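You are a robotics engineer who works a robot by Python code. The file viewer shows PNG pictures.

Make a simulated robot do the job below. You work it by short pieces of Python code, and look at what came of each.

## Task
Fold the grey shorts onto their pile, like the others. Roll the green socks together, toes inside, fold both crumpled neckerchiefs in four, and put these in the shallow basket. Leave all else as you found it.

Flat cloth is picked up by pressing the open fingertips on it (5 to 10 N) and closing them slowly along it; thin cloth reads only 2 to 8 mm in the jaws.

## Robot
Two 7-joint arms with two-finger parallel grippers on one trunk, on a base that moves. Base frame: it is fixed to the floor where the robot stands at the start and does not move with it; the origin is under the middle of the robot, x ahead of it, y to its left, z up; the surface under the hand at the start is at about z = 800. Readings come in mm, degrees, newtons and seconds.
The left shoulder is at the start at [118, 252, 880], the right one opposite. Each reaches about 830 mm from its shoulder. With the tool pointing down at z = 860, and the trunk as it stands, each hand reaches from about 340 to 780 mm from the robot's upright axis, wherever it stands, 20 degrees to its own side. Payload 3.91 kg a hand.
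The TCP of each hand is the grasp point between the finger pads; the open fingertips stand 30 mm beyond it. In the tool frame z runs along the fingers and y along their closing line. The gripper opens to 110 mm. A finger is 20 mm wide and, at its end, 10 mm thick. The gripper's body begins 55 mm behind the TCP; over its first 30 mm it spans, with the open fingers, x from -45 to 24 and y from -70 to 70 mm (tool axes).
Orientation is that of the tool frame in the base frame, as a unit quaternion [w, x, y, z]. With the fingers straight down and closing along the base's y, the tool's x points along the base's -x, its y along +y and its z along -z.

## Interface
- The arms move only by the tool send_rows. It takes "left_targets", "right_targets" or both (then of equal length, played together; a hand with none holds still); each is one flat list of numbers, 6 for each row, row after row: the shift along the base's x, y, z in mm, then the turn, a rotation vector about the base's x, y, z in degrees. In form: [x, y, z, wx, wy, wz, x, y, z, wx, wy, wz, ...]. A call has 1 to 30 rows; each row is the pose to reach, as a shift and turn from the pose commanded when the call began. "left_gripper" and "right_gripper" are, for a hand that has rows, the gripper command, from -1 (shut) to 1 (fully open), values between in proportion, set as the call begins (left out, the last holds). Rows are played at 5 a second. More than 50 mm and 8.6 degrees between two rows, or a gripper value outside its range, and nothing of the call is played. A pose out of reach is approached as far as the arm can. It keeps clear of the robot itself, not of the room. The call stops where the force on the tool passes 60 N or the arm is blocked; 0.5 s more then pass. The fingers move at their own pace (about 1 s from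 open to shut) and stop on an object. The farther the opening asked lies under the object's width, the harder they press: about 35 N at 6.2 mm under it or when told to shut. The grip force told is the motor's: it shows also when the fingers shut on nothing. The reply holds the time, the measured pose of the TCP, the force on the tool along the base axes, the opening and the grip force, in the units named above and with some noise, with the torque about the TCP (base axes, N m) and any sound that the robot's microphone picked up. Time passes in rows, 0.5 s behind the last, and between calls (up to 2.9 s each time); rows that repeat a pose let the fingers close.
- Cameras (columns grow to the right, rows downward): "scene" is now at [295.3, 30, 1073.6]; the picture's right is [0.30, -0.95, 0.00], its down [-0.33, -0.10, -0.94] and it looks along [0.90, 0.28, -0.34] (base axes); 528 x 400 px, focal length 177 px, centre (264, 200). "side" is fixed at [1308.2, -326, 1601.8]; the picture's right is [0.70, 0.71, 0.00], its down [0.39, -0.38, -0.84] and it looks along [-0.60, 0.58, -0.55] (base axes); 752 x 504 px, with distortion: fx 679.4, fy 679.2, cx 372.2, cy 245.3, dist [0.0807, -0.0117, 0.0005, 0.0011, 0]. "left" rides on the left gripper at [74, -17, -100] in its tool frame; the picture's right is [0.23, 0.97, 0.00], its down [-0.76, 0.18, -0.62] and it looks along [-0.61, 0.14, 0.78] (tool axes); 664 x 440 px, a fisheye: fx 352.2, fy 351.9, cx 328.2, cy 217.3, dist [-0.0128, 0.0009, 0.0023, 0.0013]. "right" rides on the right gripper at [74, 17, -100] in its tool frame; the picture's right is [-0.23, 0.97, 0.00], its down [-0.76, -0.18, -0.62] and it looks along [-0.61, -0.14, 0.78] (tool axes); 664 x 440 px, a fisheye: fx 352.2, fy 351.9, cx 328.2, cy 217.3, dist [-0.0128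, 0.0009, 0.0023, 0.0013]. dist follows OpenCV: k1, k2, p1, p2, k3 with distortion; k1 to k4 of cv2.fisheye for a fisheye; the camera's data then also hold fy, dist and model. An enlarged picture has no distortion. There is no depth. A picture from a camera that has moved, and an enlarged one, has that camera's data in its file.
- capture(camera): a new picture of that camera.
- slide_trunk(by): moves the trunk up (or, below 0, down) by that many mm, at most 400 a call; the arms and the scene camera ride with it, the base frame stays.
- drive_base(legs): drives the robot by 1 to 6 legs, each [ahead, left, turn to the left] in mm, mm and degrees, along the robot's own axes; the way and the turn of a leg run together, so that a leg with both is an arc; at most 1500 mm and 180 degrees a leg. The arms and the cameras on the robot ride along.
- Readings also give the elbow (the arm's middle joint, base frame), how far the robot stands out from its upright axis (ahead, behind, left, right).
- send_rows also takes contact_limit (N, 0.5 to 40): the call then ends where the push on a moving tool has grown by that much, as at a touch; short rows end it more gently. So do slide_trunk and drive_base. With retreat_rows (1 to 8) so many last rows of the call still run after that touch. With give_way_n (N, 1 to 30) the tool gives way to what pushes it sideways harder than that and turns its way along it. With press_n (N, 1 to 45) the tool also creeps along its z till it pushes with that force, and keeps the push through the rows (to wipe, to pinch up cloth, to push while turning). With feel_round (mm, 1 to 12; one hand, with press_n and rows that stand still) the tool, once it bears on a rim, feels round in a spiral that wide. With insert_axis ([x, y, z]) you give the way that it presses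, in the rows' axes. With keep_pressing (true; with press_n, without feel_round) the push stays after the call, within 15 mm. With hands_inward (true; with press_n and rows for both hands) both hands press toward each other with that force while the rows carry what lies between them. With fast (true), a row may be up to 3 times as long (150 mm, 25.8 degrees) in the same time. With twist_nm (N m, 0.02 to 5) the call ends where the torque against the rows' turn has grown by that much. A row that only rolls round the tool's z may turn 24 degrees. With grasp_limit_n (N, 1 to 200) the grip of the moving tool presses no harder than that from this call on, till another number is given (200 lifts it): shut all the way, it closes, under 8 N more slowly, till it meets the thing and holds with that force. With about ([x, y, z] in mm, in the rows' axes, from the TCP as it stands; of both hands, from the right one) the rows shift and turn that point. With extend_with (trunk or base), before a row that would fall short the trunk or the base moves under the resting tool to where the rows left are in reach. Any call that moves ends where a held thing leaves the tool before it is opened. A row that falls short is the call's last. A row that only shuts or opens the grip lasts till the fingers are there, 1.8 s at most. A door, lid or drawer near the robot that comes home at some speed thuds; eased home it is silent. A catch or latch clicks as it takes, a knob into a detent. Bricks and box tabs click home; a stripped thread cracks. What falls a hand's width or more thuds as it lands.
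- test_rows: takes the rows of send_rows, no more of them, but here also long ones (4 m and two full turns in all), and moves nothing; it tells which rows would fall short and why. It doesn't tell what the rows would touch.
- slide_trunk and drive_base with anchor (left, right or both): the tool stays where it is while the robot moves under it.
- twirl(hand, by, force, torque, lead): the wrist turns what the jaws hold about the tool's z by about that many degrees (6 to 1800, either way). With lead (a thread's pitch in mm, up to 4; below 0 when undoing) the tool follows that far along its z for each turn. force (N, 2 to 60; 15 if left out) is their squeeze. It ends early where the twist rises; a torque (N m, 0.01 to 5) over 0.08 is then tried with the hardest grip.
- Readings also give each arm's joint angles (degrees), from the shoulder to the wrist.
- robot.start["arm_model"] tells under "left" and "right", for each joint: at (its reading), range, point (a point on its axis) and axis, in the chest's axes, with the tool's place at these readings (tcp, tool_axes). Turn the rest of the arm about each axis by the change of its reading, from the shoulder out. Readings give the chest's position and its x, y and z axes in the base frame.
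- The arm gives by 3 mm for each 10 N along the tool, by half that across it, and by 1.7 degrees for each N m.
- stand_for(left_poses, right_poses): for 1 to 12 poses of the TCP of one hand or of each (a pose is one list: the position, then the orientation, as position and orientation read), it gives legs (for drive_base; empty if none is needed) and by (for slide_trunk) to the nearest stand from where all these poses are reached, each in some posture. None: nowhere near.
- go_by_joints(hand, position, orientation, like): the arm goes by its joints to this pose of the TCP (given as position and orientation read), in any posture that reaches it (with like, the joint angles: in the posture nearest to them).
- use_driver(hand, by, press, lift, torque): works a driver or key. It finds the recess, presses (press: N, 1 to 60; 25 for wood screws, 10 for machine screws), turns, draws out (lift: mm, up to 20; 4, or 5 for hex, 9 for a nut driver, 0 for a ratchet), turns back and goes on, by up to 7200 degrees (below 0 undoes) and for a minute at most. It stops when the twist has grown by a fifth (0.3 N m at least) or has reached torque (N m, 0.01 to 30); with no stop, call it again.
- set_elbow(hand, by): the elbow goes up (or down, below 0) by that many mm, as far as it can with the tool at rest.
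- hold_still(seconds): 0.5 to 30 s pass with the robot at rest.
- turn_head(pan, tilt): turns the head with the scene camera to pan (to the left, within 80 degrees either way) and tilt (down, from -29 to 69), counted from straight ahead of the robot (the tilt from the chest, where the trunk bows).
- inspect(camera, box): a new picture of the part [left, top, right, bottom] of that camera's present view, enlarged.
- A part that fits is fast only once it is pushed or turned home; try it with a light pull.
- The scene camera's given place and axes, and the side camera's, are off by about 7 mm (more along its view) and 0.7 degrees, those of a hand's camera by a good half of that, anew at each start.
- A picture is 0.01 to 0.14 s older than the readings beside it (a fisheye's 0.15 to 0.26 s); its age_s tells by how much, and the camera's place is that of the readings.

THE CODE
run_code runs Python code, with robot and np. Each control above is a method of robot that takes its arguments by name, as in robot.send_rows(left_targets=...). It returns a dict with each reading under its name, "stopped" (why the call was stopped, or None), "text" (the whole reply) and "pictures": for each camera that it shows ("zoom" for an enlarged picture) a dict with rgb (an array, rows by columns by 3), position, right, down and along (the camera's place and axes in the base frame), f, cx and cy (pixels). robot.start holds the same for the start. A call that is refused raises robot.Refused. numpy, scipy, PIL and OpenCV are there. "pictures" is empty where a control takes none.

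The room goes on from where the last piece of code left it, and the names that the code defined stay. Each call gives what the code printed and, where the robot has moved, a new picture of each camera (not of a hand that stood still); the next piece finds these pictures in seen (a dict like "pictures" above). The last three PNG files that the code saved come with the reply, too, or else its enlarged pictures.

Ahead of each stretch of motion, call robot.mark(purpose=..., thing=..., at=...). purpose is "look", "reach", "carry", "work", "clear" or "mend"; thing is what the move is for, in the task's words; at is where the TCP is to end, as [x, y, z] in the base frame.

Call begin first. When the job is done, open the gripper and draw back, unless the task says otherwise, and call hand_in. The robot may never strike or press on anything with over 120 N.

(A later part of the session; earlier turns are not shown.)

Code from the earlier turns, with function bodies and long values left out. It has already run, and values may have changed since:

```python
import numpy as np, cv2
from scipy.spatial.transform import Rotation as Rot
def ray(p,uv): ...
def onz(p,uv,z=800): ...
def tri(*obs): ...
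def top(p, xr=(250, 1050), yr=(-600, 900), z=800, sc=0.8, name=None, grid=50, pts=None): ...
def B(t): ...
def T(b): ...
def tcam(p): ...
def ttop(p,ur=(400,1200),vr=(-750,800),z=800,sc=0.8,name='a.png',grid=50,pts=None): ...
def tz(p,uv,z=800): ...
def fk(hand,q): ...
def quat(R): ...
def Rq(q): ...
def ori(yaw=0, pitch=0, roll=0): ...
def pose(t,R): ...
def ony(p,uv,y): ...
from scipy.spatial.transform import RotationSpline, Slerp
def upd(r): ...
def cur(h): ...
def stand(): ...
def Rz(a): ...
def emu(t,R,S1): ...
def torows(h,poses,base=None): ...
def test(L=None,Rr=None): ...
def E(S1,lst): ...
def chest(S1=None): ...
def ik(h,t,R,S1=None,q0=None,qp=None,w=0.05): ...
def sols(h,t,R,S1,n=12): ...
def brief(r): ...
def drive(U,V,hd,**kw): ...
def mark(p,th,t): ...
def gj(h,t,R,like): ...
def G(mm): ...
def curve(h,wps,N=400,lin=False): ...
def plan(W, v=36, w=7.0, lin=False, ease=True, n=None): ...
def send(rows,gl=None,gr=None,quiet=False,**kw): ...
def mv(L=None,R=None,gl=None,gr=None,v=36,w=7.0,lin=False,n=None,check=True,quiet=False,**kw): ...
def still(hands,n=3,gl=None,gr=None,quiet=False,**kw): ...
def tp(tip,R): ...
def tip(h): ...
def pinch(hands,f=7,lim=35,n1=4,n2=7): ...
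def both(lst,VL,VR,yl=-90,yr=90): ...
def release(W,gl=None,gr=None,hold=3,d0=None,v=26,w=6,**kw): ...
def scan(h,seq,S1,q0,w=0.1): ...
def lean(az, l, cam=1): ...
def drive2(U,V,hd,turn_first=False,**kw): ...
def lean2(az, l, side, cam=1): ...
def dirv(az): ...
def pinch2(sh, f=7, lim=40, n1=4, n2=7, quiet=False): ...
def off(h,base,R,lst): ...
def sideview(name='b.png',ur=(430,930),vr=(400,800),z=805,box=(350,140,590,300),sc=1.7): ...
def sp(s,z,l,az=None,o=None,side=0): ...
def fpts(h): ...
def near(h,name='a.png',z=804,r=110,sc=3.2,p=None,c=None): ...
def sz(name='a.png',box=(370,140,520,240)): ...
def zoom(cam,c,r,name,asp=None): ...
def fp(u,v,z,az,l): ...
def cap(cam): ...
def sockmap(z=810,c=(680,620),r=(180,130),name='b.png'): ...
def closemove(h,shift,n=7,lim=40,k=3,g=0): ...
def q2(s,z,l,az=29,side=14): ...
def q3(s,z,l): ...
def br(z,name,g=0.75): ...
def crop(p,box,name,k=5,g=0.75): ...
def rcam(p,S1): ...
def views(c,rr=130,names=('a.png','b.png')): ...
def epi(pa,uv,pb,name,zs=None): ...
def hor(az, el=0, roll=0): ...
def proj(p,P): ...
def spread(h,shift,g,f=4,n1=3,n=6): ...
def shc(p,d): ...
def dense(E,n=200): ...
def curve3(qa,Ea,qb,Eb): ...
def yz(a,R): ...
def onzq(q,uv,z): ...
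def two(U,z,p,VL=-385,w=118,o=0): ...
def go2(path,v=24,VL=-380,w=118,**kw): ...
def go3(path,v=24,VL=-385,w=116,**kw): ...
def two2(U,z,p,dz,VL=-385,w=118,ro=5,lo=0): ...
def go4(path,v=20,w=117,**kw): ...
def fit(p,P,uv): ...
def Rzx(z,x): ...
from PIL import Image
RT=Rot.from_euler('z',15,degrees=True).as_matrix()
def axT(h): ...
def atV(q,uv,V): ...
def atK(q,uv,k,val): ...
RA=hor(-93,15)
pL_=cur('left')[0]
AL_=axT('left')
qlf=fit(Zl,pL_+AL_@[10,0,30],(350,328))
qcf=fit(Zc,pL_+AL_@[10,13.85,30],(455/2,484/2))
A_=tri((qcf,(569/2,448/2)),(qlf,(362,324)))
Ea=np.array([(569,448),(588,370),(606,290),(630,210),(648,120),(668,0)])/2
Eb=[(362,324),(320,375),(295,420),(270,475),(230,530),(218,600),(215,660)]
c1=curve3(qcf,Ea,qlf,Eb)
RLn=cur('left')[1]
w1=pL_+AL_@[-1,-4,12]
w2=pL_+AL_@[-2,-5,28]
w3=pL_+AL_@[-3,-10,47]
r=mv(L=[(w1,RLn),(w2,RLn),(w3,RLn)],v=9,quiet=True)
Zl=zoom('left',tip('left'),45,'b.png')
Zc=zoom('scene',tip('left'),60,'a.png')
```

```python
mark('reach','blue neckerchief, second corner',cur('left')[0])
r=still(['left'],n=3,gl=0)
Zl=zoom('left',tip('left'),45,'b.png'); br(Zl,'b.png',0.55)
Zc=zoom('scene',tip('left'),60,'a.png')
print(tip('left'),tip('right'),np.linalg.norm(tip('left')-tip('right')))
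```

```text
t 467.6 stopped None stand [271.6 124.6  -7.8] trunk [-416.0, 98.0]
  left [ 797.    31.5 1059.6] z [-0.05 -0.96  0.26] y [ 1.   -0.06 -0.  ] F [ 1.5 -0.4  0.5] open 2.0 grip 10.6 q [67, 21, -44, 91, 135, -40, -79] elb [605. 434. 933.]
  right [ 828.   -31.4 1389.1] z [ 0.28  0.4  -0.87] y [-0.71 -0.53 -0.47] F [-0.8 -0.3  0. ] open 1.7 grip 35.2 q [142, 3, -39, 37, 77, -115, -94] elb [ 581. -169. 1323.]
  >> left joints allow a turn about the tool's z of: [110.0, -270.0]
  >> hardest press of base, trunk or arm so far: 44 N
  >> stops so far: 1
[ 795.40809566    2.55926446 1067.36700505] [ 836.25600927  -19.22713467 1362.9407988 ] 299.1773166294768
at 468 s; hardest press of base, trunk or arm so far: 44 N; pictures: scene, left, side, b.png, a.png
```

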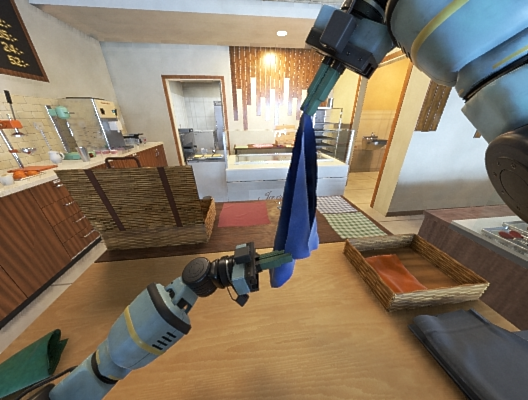

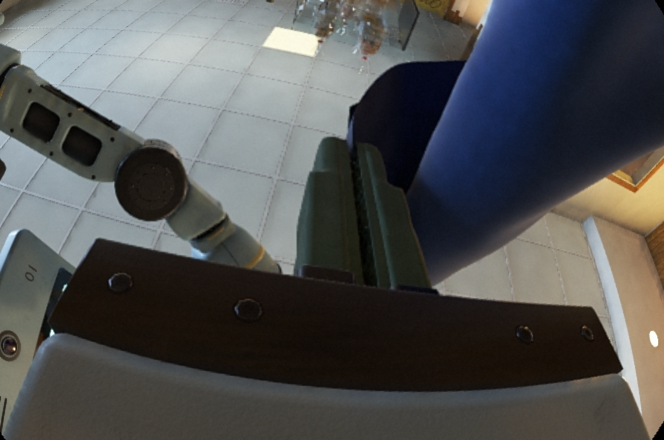

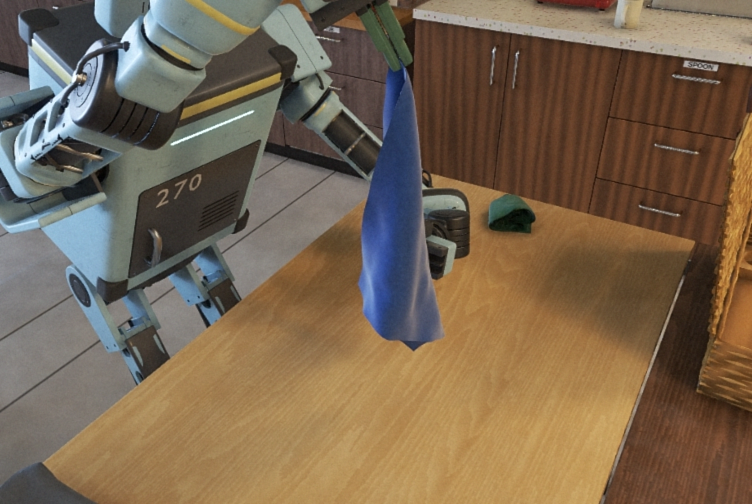

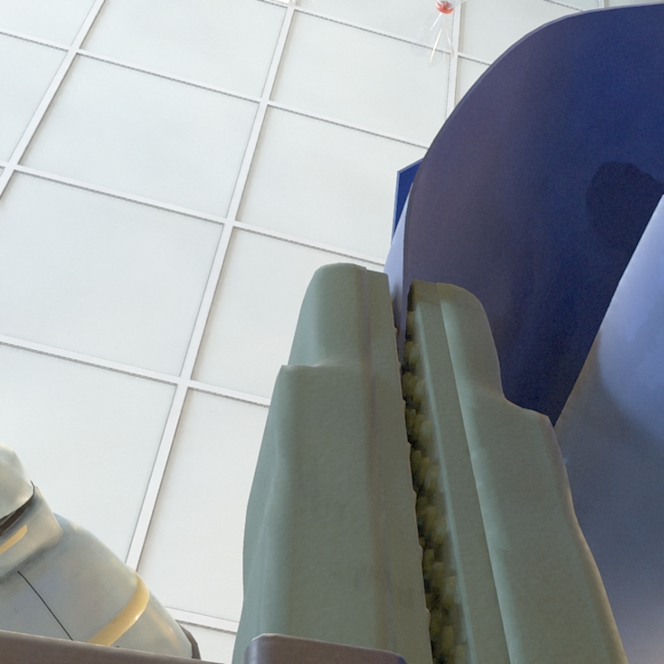

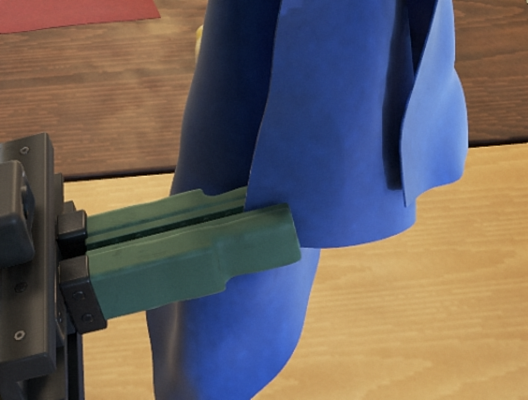

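```python
print(np.abs(Rzx(AL_[:,2],AL_[:,0])-cur('left')[1]).max())
def FR(h,phi,p,r):
    a=np.array([np.cos(np.radians(phi)),np.sin(np.radians(phi)),0]); l=np.array([-a[1],a[0],0])
    d=np.cos(np.radians(p))*np.array([0,0,-1.])+np.sin(np.radians(p))*a
    s=1 if h=='left' else -1; c_,s_=np.cos(np.radians(r)),np.sin(np.radians(r))
    return Rzx(c_*d-s*s_*l, s*c_*l+s_*d)
def PAIR(c,phi,p,w=294,rl=22,rr=28,dz=0):
    l=np.array([-np.sin(np.radians(phi)),np.cos(np.radians(phi)),0]); c=np.array(c,float)
    return tp(c+l*w/2+[0,0,dz/2],FR('left',phi,p,rl)), tp(c-l*w/2-[0,0,dz/2],FR('right',phi,p,rr))
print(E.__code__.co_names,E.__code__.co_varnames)
def test_at(S1,Ls,Rs):
    # poses given for stand S1, tested from the present stand
    S0=stand(); a=S0[2]-S1[2]; Rz=Rot.from_euler('z',a,degrees=True).as_matrix()
    f=lambda ps:[(Rz@(p-[S1[0],S1[1],0])+[S0[0],S0[1],0],Rz@R_) for p,R_ in ps]
    return test(f(Ls),f(Rs))
V0=60
pathF=[(0,1150,20),(-10,1120,22),(-60,1075,32),(-120,1020,42),(-170,975,48),(-130,950,45),(-70,900,45),(-20,850,50),(0,822,55)]
for S1 in [(210,V0+470,-65),(220,V0+440,-60),(230,V0+430,-55),(220,V0+490,-60),(200,V0+480,-70)]:
    PP=[PAIR([562,V0+dv,z],-90,p) for dv,z,p in pathF]
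    print(S1,test_at(S1,[a for a,b in PP],[b for a,b in PP]))
```

```text
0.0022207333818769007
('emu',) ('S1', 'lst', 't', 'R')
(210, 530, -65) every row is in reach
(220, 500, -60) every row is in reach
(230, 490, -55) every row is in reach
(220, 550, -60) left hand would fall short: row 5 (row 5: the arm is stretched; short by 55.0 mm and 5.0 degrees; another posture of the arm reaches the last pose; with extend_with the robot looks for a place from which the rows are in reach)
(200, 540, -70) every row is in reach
at 468 s; hardest press of base, trunk or arm so far: 44 N; pictures: scene, side
```

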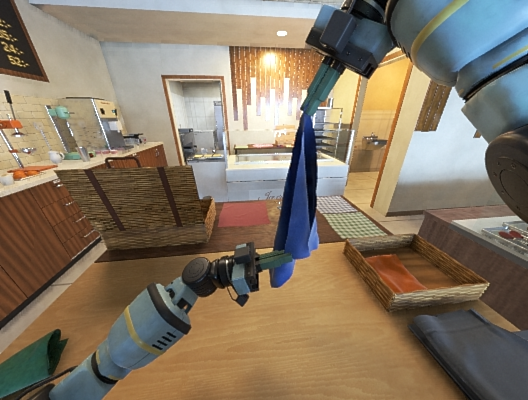

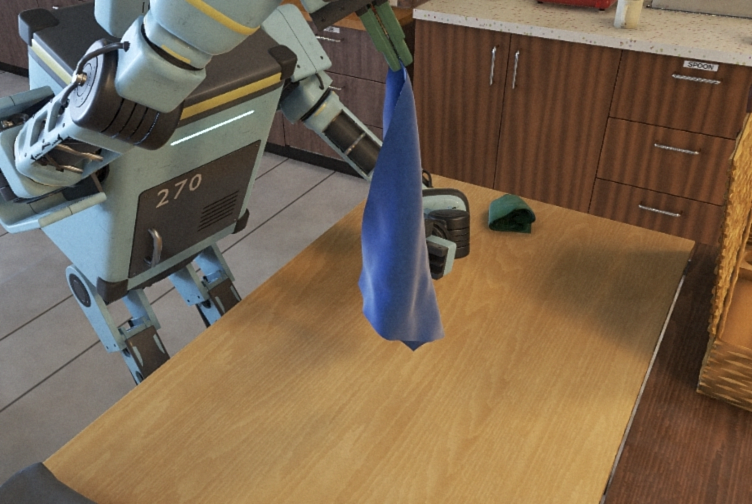

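```python
Lf,Rf=PAIR([850,150,1190],-32.8,20,w=290)
def midpose(a,b,t,dp=(0,0,0)):
    Rm=Slerp([0,1],Rot.from_matrix([a[1],b[1]]))(t).as_matrix()
    ta=a[0]+30*(RT.T@a[1])[:,2]; tb=b[0]+30*(RT.T@b[1])[:,2]
    return tp(ta+(tb-ta)*t+dp,Rm)
Lm=midpose(cur('left'),Lf,0.5,(0,15,10)); Rm=midpose(cur('right'),Rf,0.5,(0,-15,20))
tt=lambda a:a[0]+30*(RT.T@a[1])[:,2]
print(tt(Lm),tt(Rm),np.linalg.norm(tt(Lm)-tt(Rm)))
mark('work','blue neckerchief, spread between the hands',Lf[0])
r=mv(L=[Lm,Lf],R=[Rm,Rf],gl=0,gr=0,v=22,w=5,grasp_limit_n=200)
Zc=zoom('scene',[850,150,1040],230,'a.png')
Zs=zoom('side',[850,150,1040],230,'b.png')
```

```text
[ 861.97789307  152.22071098 1138.68350253] [ 803.85415939  -10.55464609 1296.4703994 ] 234.03181431721242
t 472.0 stopped None stand [271.6 124.6  -7.8] trunk [-416.0, 98.0]
  left [ 926.1  287.3 1216.9] z [ 0.06 -0.49 -0.87] y [ 0.79 -0.51  0.34] F [ 0.1  0.1 -0.1] open 1.7 grip 34.8 q [127, 32, -64, 54, 102, -102, -89] elb [ 670.  482. 1225.]
  right [ 756.8   21.3 1214.8] z [ 0.51  0.23 -0.83] y [-0.79  0.51 -0.34] F [-1.   0.2  0. ] open 1.7 grip 34.9 q [125, 23, -62, 104, 81, -97, 10] elb [ 587. -280. 1221.]
  >> left joints allow a turn about the tool's z of: [80.0, -260.0]
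  >> right joints allow a turn about the tool's z of: [160.0, -180.0]
  >> hardest press of base, trunk or arm so far: 44 N
  >> stops so far: 1
at 472 s; hardest press of base, trunk or arm so far: 44 N; pictures: scene, right, left, side, a.png, b.png
```

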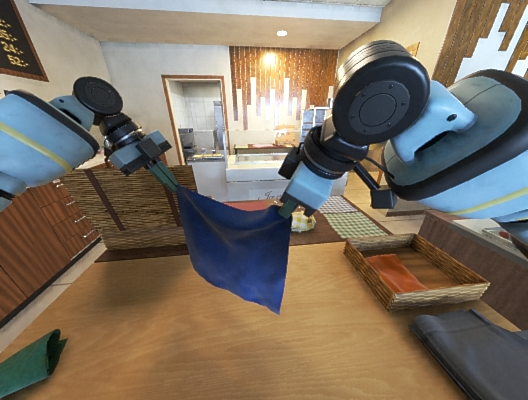

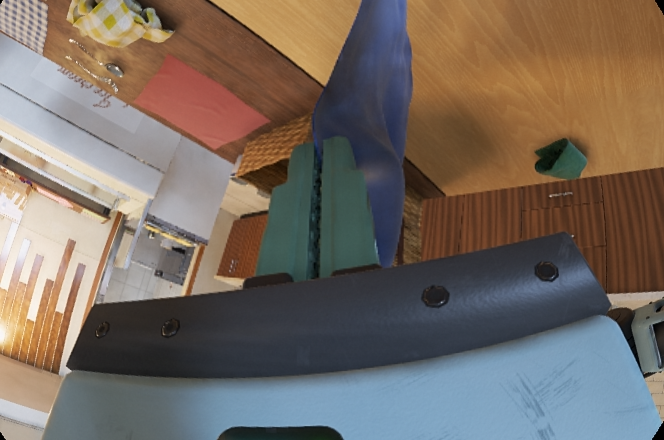

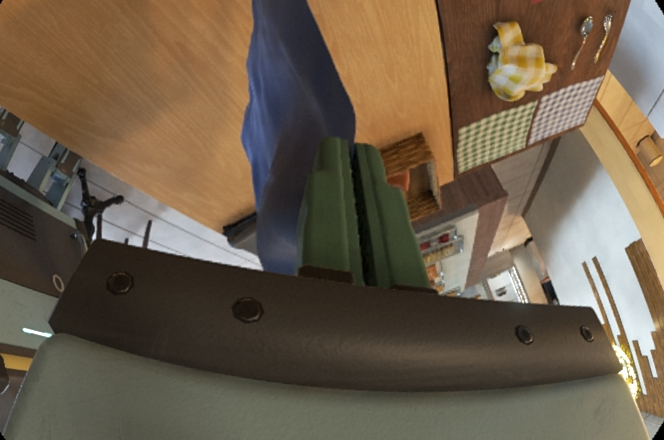

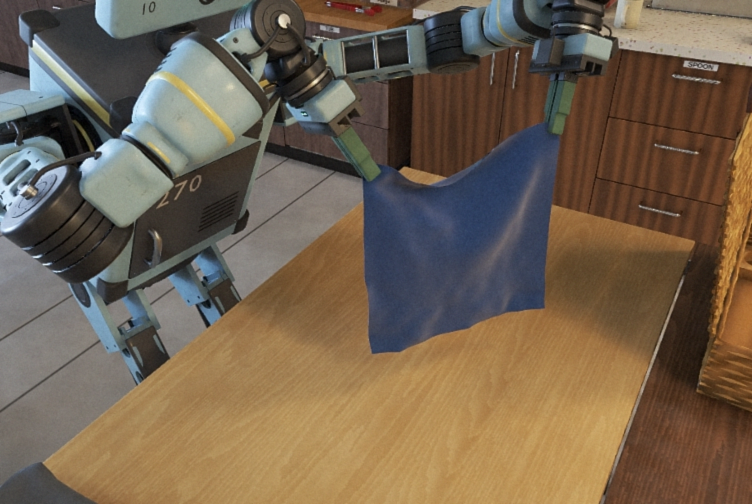

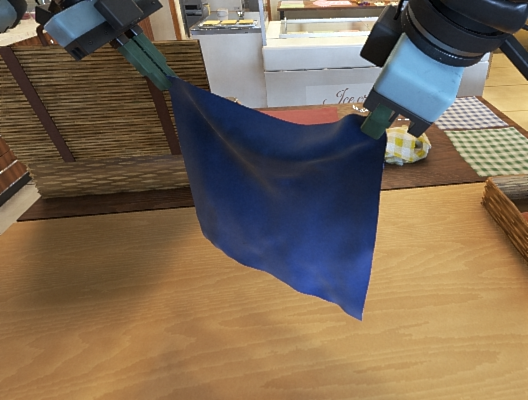

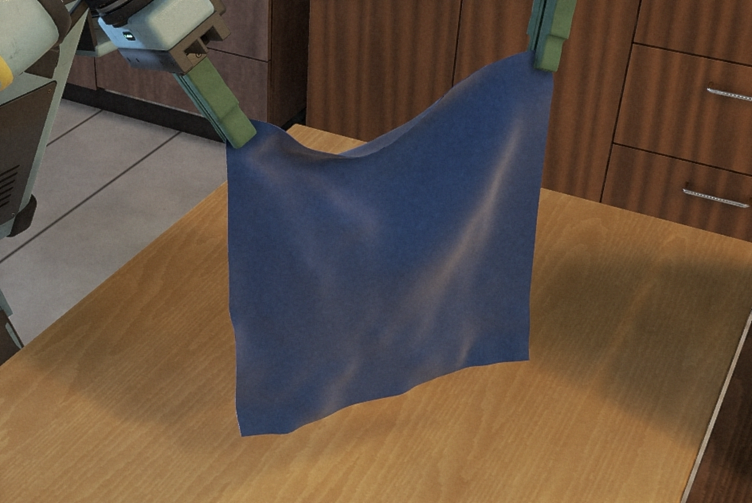

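```python
tl,tr=tip('left'),tip('right'); print(tl,tr)
qc=shc(Zc,[3,8,4]); qs=tcam(Zs)
print(proj(qc,[tl,tr]),proj(qs,[tl,tr]))
qs=fit(Zs,tl,(543,70)); print(proj(qs,[tl,tr]))
bl=tri((qc,(202,235)),(qs,(529,360))); brr=tri((qc,(362,320)),(qs,(241,436))); print(bl,brr,np.linalg.norm(bl[0]-brr[0]))
print(np.linalg.norm(bl[0]-tl),np.linalg.norm(brr[0]-tr))
Ea=[(175,76),(205,90),(240,104),(275,119),(305,126),(335,122),(352,114),(365,118)]
Eb=[(530,52),(495,62),(455,88),(420,115),(380,138),(345,153),(310,150),(280,128),(252,120)]
c1=curve3(qc,Ea,qs,Eb); print(c1, np.linalg.norm(np.diff(c1[:,:3],axis=0),axis=1).sum())
```

```text
[ 927.96463203  272.65379319 1190.78001079] [ 772.02826027   28.10970404 1189.88593666]
[[174.38637136  87.57575172]
 [373.22659974 132.47801323]] [[532.35257931  67.69237771]
 [237.13203685 137.79767786]]
shift [-9.1 -2.   0.9]
[[543.          70.        ]
 [248.43861008 140.54323105]]
(array([960.3, 289.2, 876. ]), [7.7, 7.7]) (array([768.5,  27.4, 882.3]), [2.8, 2.8]) 324.6015557572083
316.86875544438357 307.6069907017793
[[ 917.2  264.7 1211.3    3. ]
 [ 888.5  221.6 1200.6    0.5]
 [ 870.1  177.  1186.6    0.4]
 [ 849.5  133.6 1172.9    0.2]
 [ 834.4   97.2 1168.7    0.5]
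 [ 821.7   62.  1178.5    0.1]
 [ 820.6   42.  1188.4    0.1]
 [ 778.8   36.  1203.9    0.2]] 298.708266200056
at 472 s; hardest press of base, trunk or arm so far: 44 N; pictures: none, as the robot has not moved
```

```python
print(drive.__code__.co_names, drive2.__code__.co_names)
mark('carry','blue neckerchief, to the front edge of the table',[700,0,1217])
r=drive(210,470,-65)
print(stand(),tip('left'),tip('right'))
```

```text
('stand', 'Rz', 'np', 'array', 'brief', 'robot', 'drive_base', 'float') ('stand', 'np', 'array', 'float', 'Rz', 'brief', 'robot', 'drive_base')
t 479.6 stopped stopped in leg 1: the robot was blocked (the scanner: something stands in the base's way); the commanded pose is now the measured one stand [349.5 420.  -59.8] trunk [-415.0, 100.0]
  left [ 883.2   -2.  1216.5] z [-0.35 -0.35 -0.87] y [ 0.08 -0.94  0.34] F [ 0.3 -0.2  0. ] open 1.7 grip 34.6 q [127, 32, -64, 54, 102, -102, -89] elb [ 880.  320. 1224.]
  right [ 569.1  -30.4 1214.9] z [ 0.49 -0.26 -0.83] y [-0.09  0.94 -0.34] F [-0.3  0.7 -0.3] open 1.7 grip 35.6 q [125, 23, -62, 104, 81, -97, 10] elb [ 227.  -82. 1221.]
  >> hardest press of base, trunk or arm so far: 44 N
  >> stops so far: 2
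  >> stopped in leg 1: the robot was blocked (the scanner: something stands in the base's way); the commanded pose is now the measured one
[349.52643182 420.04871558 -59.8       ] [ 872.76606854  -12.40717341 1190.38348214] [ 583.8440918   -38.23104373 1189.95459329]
at 480 s; hardest press of base, trunk or arm so far: 44 N; pictures: scene, right, left, side
```

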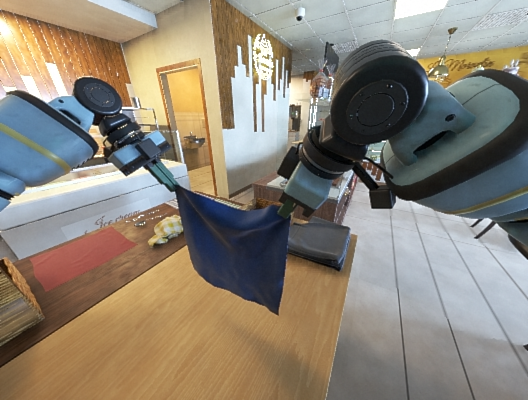

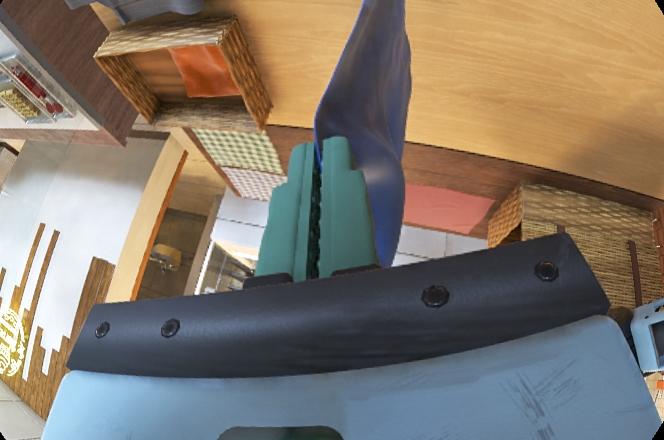

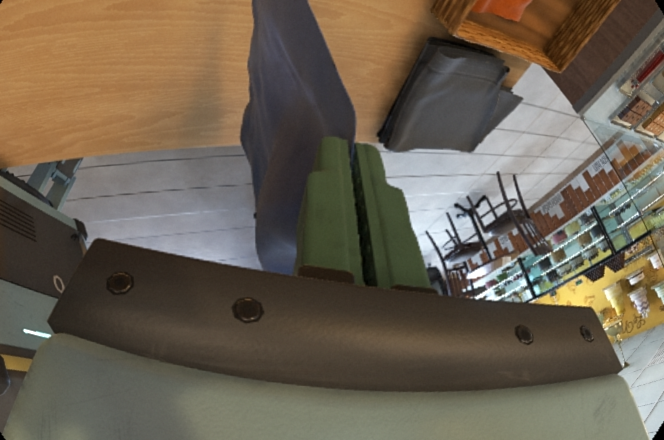

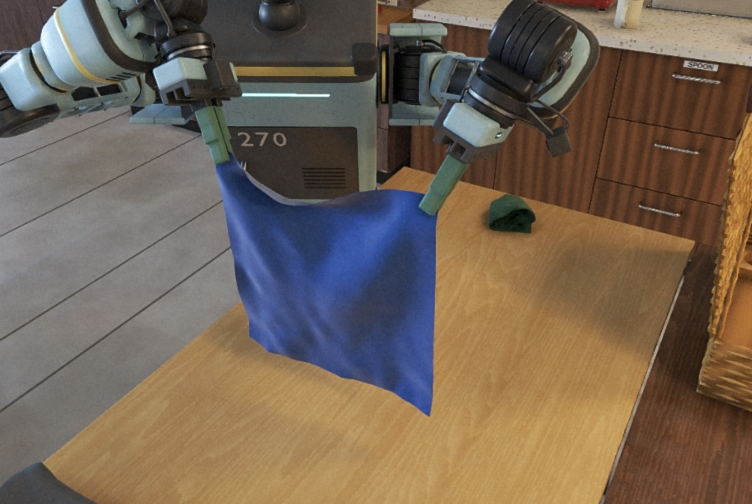

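```python
def arcleg(S0,S1):
    th=np.radians(S1[2]-S0[2]); h=np.radians(S0[2])
    d=np.array([[np.cos(h),np.sin(h)],[-np.sin(h),np.cos(h)]])@np.array([S1[0]-S0[0],S1[1]-S0[1]])
    if abs(th)>1e-4:
        Vm=np.array([[np.sin(th)/th,-(1-np.cos(th))/th],[(1-np.cos(th))/th,np.sin(th)/th]]); d=np.linalg.solve(Vm,d)
    return [float(d[0]),float(d[1]),float(np.degrees(th))]
def arc(*Ss,**kw):
    S0=stand(); legs=[]
    for S1 in Ss: legs.append(arcleg(S0,S1)); S0=S1
    print(np.round(legs).tolist())
    r=robot.drive_base(legs=legs,**kw); brief(r); return r
mark('carry','blue neckerchief, to the front edge of the table',[700,0,1217])
r=arc((205,455,-65))
print(stand(),tip('left'),tip('right'))
```

```text
[[-98.0, -112.0, -5.0]]
t 481.8 stopped None stand [208.  450.6 -64.9] trunk [-415.0, 100.0]
  left [ 699.8  -13.4 1216.1] z [-0.38 -0.32 -0.87] y [-0.01 -0.94  0.34] F [0.2 0.  0. ] open 1.7 grip 34.9 q [127, 32, -64, 54, 102, -102, -89] elb [ 724.  308. 1224.]
  right [ 384.2  -13.7 1215.1] z [ 0.47 -0.3  -0.83] y [ 0.    0.94 -0.34] F [-0.3  0.7 -0.1] open 1.7 grip 35.3 q [125, 23, -62, 104, 81, -97, 10] elb [  38.  -34. 1221.]
  >> hardest press of base, trunk or arm so far: 44 N
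  >> stops so far: 2
[208.01594212 450.61587614 -64.9       ] [ 688.44766397  -22.85057611 1189.99107245] [ 398.20337866  -22.83832329 1190.16222322]
at 482 s; hardest press of base, trunk or arm so far: 44 N; pictures: scene, right, left, side
```

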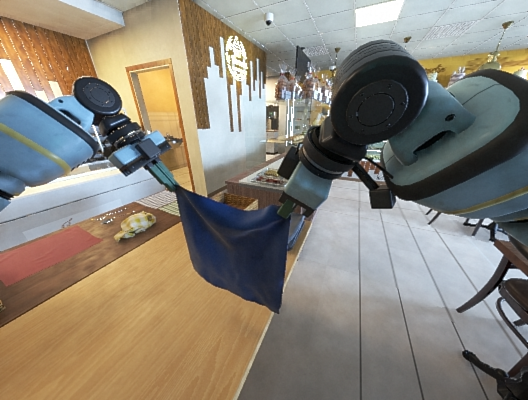

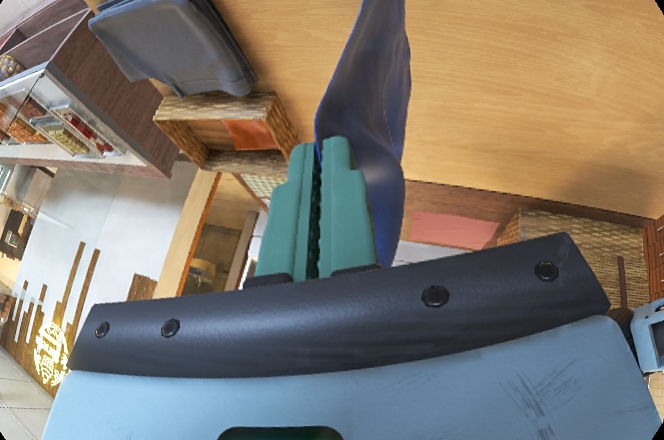

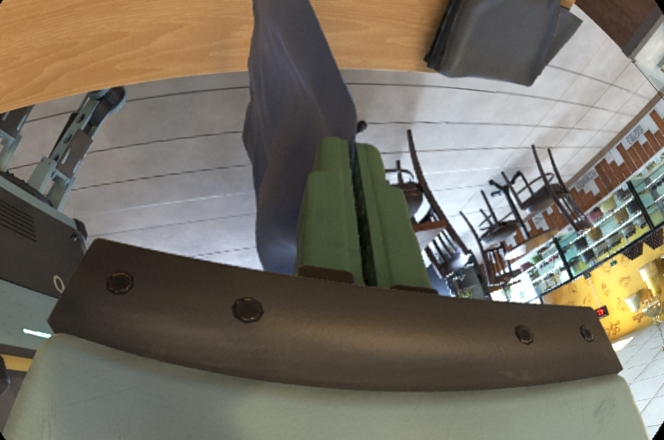

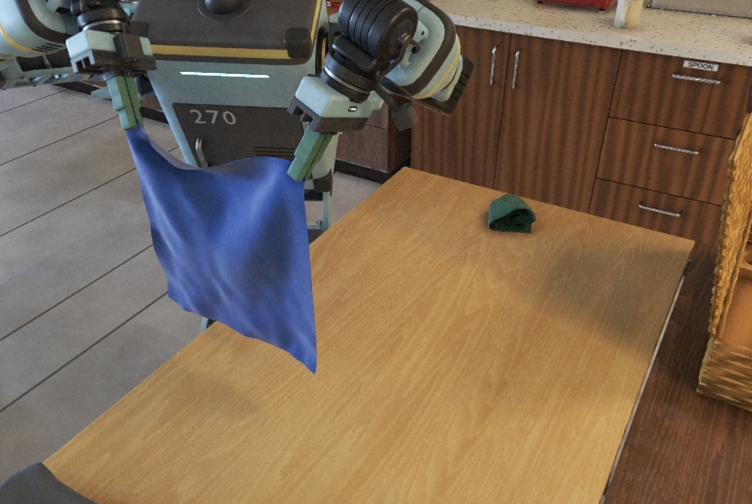

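```python
ims=[]
for cam in ('side','right','scene'):
    p=cap(cam)
    ttop(p,ur=(340,560),vr=(-300,200),z=800,sc=2.0,name='t.png',grid=20)
    ims.append(np.array(Image.open('t.png').convert('RGB')))
Image.fromarray(np.vstack(ims)).save('a.png')
Zs=zoom('side',[550,-20,1020],230,'b.png')
```

```text
at 483 s; hardest press of base, trunk or arm so far: 44 N; pictures: t.png, a.png, b.png
```

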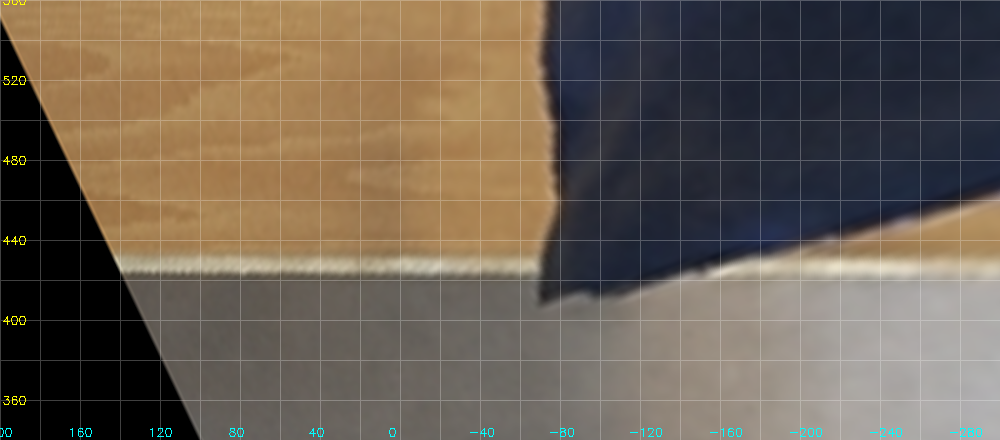

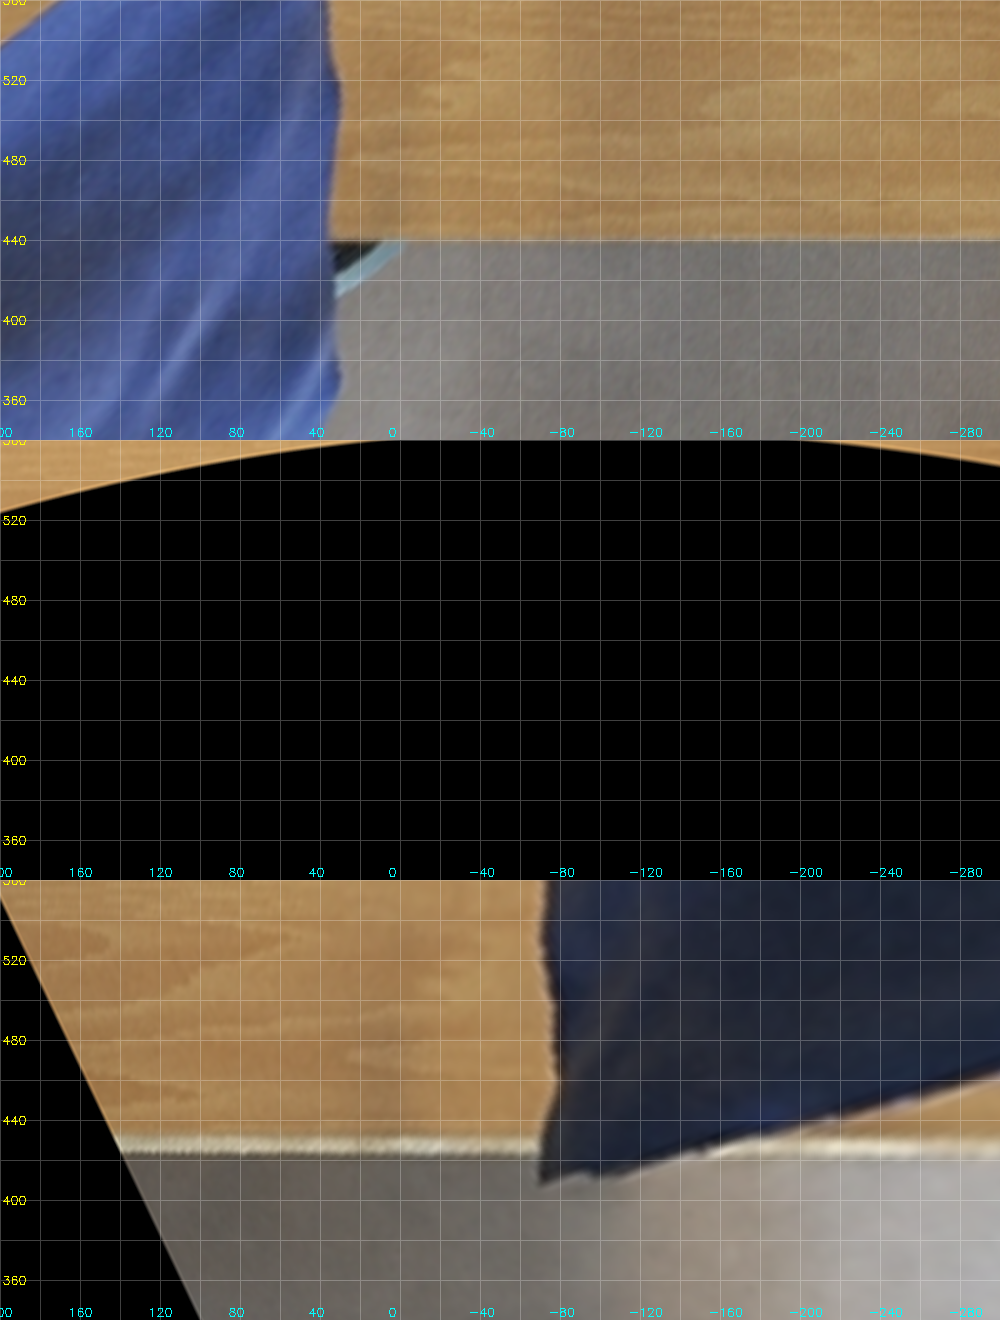

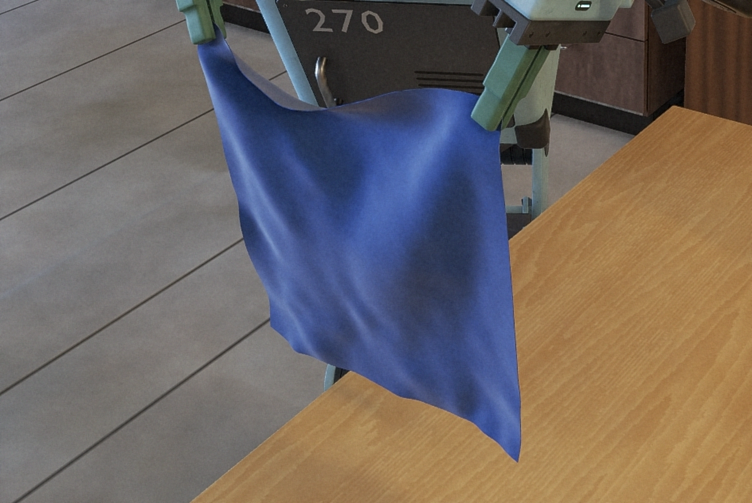

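```python
def goF(path,v=20,w=301,U=559,**kw):
    PP=[PAIR([U,V_,z],-90,p,w=w) for V_,z,p in path]
    return mv(L=[a for a,b in PP],R=[b for a,b in PP],v=v,w=5,**kw)
mark('work','blue neckerchief, first fold',PAIR([559,-172,968],-90,45)[0][0])
r=goF([(18,1140,20),(-15,1110,23),(-70,1073,31),(-128,1020,40),(-172,968,45)],v=18)
Zs=zoom('side',[560,-80,860],200,'b.png')
Zc=zoom('scene',[560,-60,830],200,'a.png')
```

```text
t 487.2 stopped None stand [207.8 450.7 -64.9] trunk [-415.0, 100.0]
  left [ 720.3 -151.9  987.7] z [-0.37 -0.65 -0.66] y [-0.   -0.71  0.71] F [ 0.3 -0.3  0.2] open 1.7 grip 35.2 q [102, 22, -57, 38, 96, -62, -121] elb [ 688.  263. 1094.]
  right [ 393.5 -152.6  986.7] z [ 0.47 -0.62 -0.63] y [ 0.    0.71 -0.7 ] F [-0.1  1.2 -0.3] open 1.7 grip 34.9 q [104, 32, -84, 103, 35, -68, 3] elb [  -4.  -38. 1098.]
  >> left joints allow a turn about the tool's z of: [50.0, -290.0]
  >> right joints allow a turn about the tool's z of: [240.0, -230.0]
  >> hardest press of base, trunk or arm so far: 44 N
  >> stops so far: 2
at 487 s; hardest press of base, trunk or arm so far: 44 N; pictures: scene, right, left, side, b.png, a.png
```

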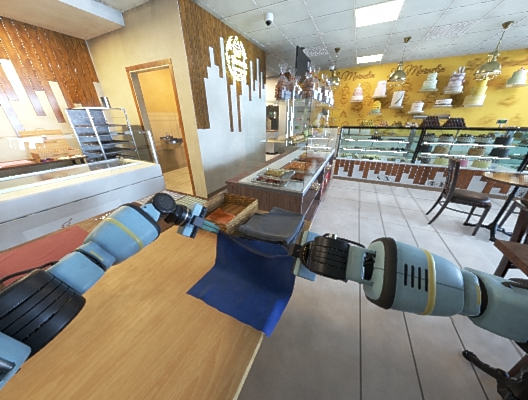

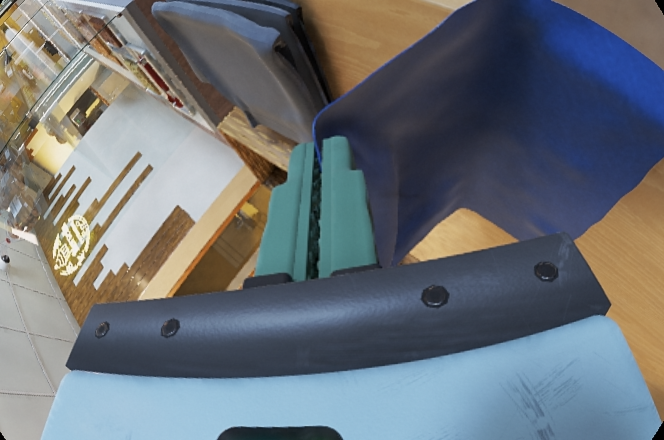

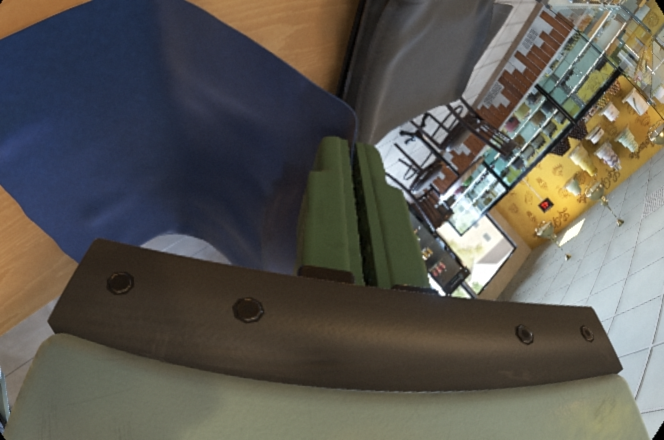

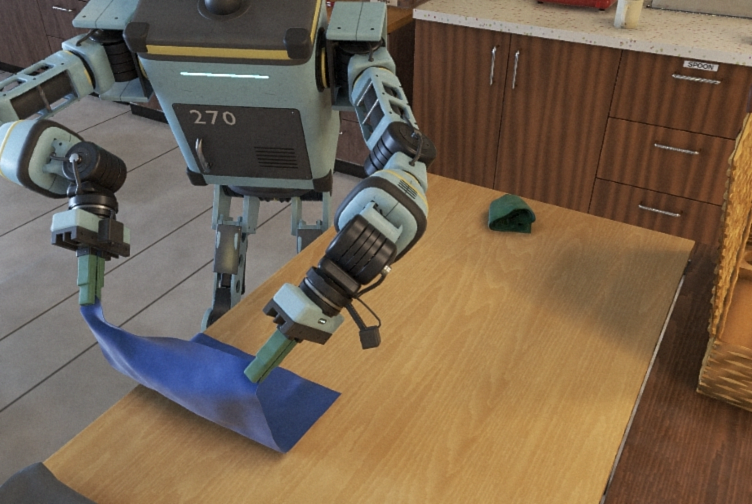

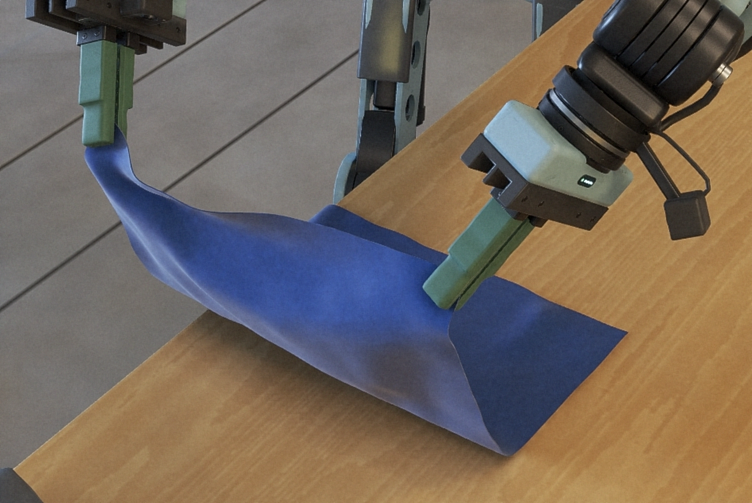

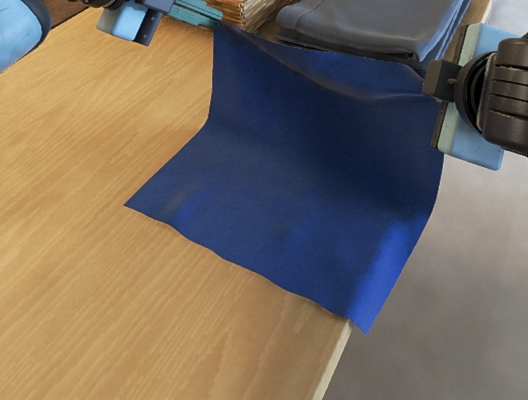

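```python
tl,tr=tip('left'),tip('right'); print(tl,tr)
qs=tcam(Zs); print(proj(qs,[tl,tr]))
qs=fit(Zs,tl,(447,305)); print(proj(qs,[tl,tr]))
qc=tcam(Zc); print(proj(qc,[tl,tr]))
qc=shc(Zc,[7,1,4]); print(proj(qc,[tl,tr]))
print('far',atK(qs,(628,333),2,803),atK(qc,(124,206),2,803),tri((qs,(628,333)),(qc,(124,206))))
print('edge',atK(qs,(335,205),2,803),atK(qc,(349,319),2,803))
print('near',[atK(qc,(366,335),2,z_) for z_ in (803,790,780)])
print('liftoff far',atK(qs,(508,456),2,806),atK(qc,(205,125),2,806))
Zr=zoom('right',[420,-40,800],110,'c.png')
ims=[]
for q_ in (cap('side'),cap('left'),cap('right'),cap('scene')):
    ttop(q_,ur=(360,780),vr=(-220,60),z=803,sc=1.5,name='t.png',grid=20)
    ims.append(np.array(Image.open('t.png').convert('RGB')))
Image.fromarray(np.hstack(ims)).save('a.png')
```

```text
[ 709.18373791 -171.54827971  967.94687465] [ 407.63106223 -171.29898628  967.9273027 ]
[[436.84947766 294.13102882]
 [105.71849652 141.81238608]]
shift [-7.5  0.1  5.5]
[[447.         305.        ]
 [114.516513   151.28102076]]
[[211.3539504   18.30745653]
 [431.75960059  86.09868825]]
[[216.43158691  21.75983244]
 [437.98575171  90.2991457 ]]
far [728.57180638  -0.21308591 803.        ] [732.88008036  -0.71346522 803.        ] (array([730.4,  -0.6, 804.9]), [1.3, 1.3])
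edge [431.6912159   -1.65654276 803.        ] [435.86082981  -5.28619011 803.        ]
near [array([415.11592621,   0.30041717, 803.        ]), array([417.69852499,  -5.88677836, 790.        ]), array([419.68513943, -10.64615954, 780.        ])]
liftoff far [ 721.6546148  -143.91786009  806.        ] [ 727.66415959 -141.74340019  806.        ]
at 487 s; hardest press of base, trunk or arm so far: 44 N; pictures: c.png, t.png, a.png
```

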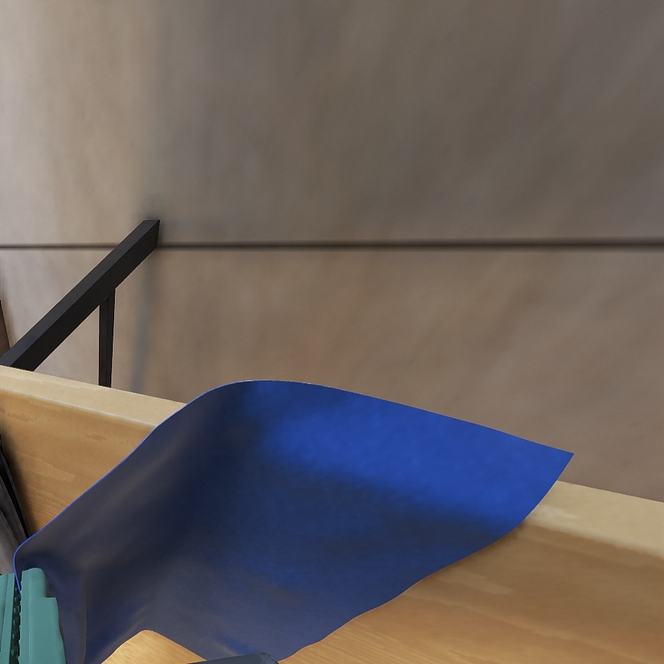

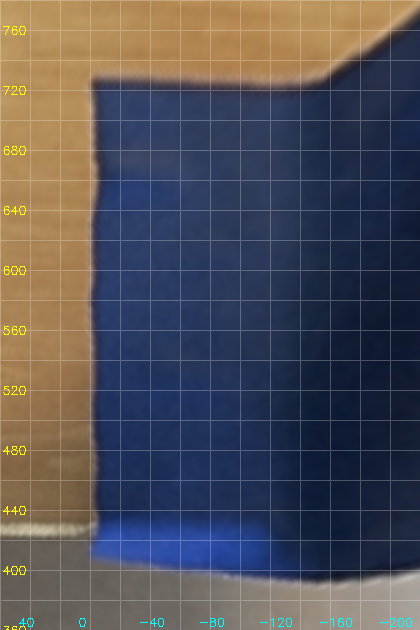

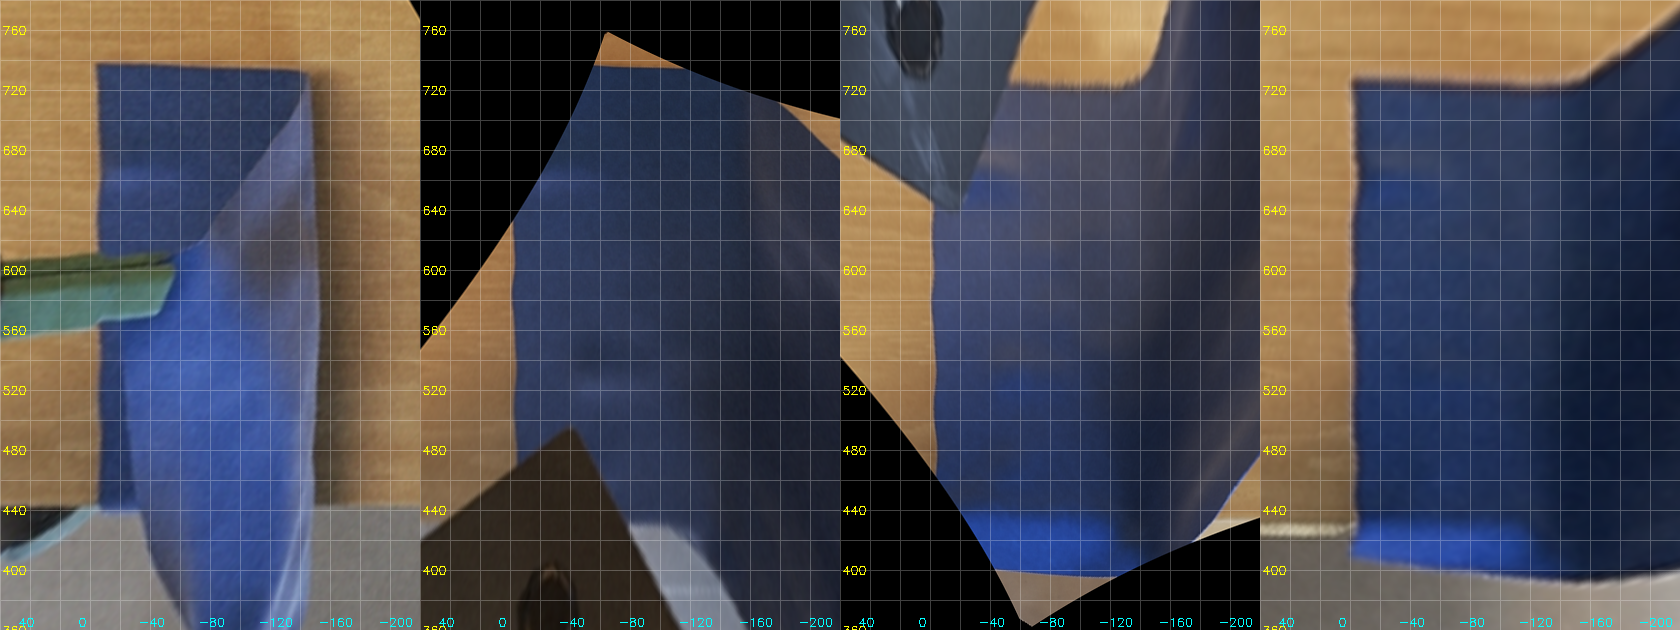

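```python
print(tri((tcam(Zr),(574,454)),(qc,(366,335))))
PP=[PAIR([U_,V_,z],-90,p,w=303) for U_,V_,z,p in [(564,-135,948,44),(569,-80,900,43),(570,-42,852,42),(570,-25,821,42)]]
mark('work','blue neckerchief, first fold',PP[-1][0][0])
r=mv(L=[a for a,b in PP],R=[b for a,b in PP],v=17,w=5)
Zs=zoom('side',[570,-80,810],200,'b.png')
Zc=zoom('scene',[570,-80,810],200,'c.png')
ims=[]
for q_ in (cap('side'),cap('left'),cap('right'),cap('scene')):
    ttop(q_,ur=(360,780),vr=(-220,60),z=806,sc=1.5,name='t.png',grid=20)
    ims.append(np.array(Image.open('t.png').convert('RGB')))
Image.fromarray(np.hstack(ims)).save('a.png')
Image.fromarray(Zs['rgb']).save('b.png'); Image.fromarray(Zc['rgb']).save('c.png')
```

```text
(array([418.3,  -9.6, 780.6]), [1.3, 1.3])
t 490.9 stopped None stand [207.9 450.6 -64.9] trunk [-415.0, 100.0]
  left [732.6  -6.8 842.1] z [-0.37 -0.62 -0.69] y [ 0.   -0.74  0.67] F [ 0.2 -0.3  0.3] open 1.7 grip 35.5 q [77, 47, -58, 73, 99, -50, -117] elb [ 753.  413. 1013.]
  right [404.8  -7.5 840.8] z [ 0.47 -0.6  -0.65] y [-0.    0.74 -0.67] F [-0.   1.  -0.2] open 1.7 grip 34.9 q [87, 23, -94, 112, 11, -78, 22] elb [  30.   -5. 1000.]
  >> left joints allow a turn about the tool's z of: [50.0, -320.0]
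  >> right joints allow a turn about the tool's z of: [210.0, -250.0]
  >> hardest press of base, trunk or arm so far: 44 N
  >> stops so far: 2
at 491 s; hardest press of base, trunk or arm so far: 44 N; pictures: scene, right, left, side, a.png, b.png, c.png
```

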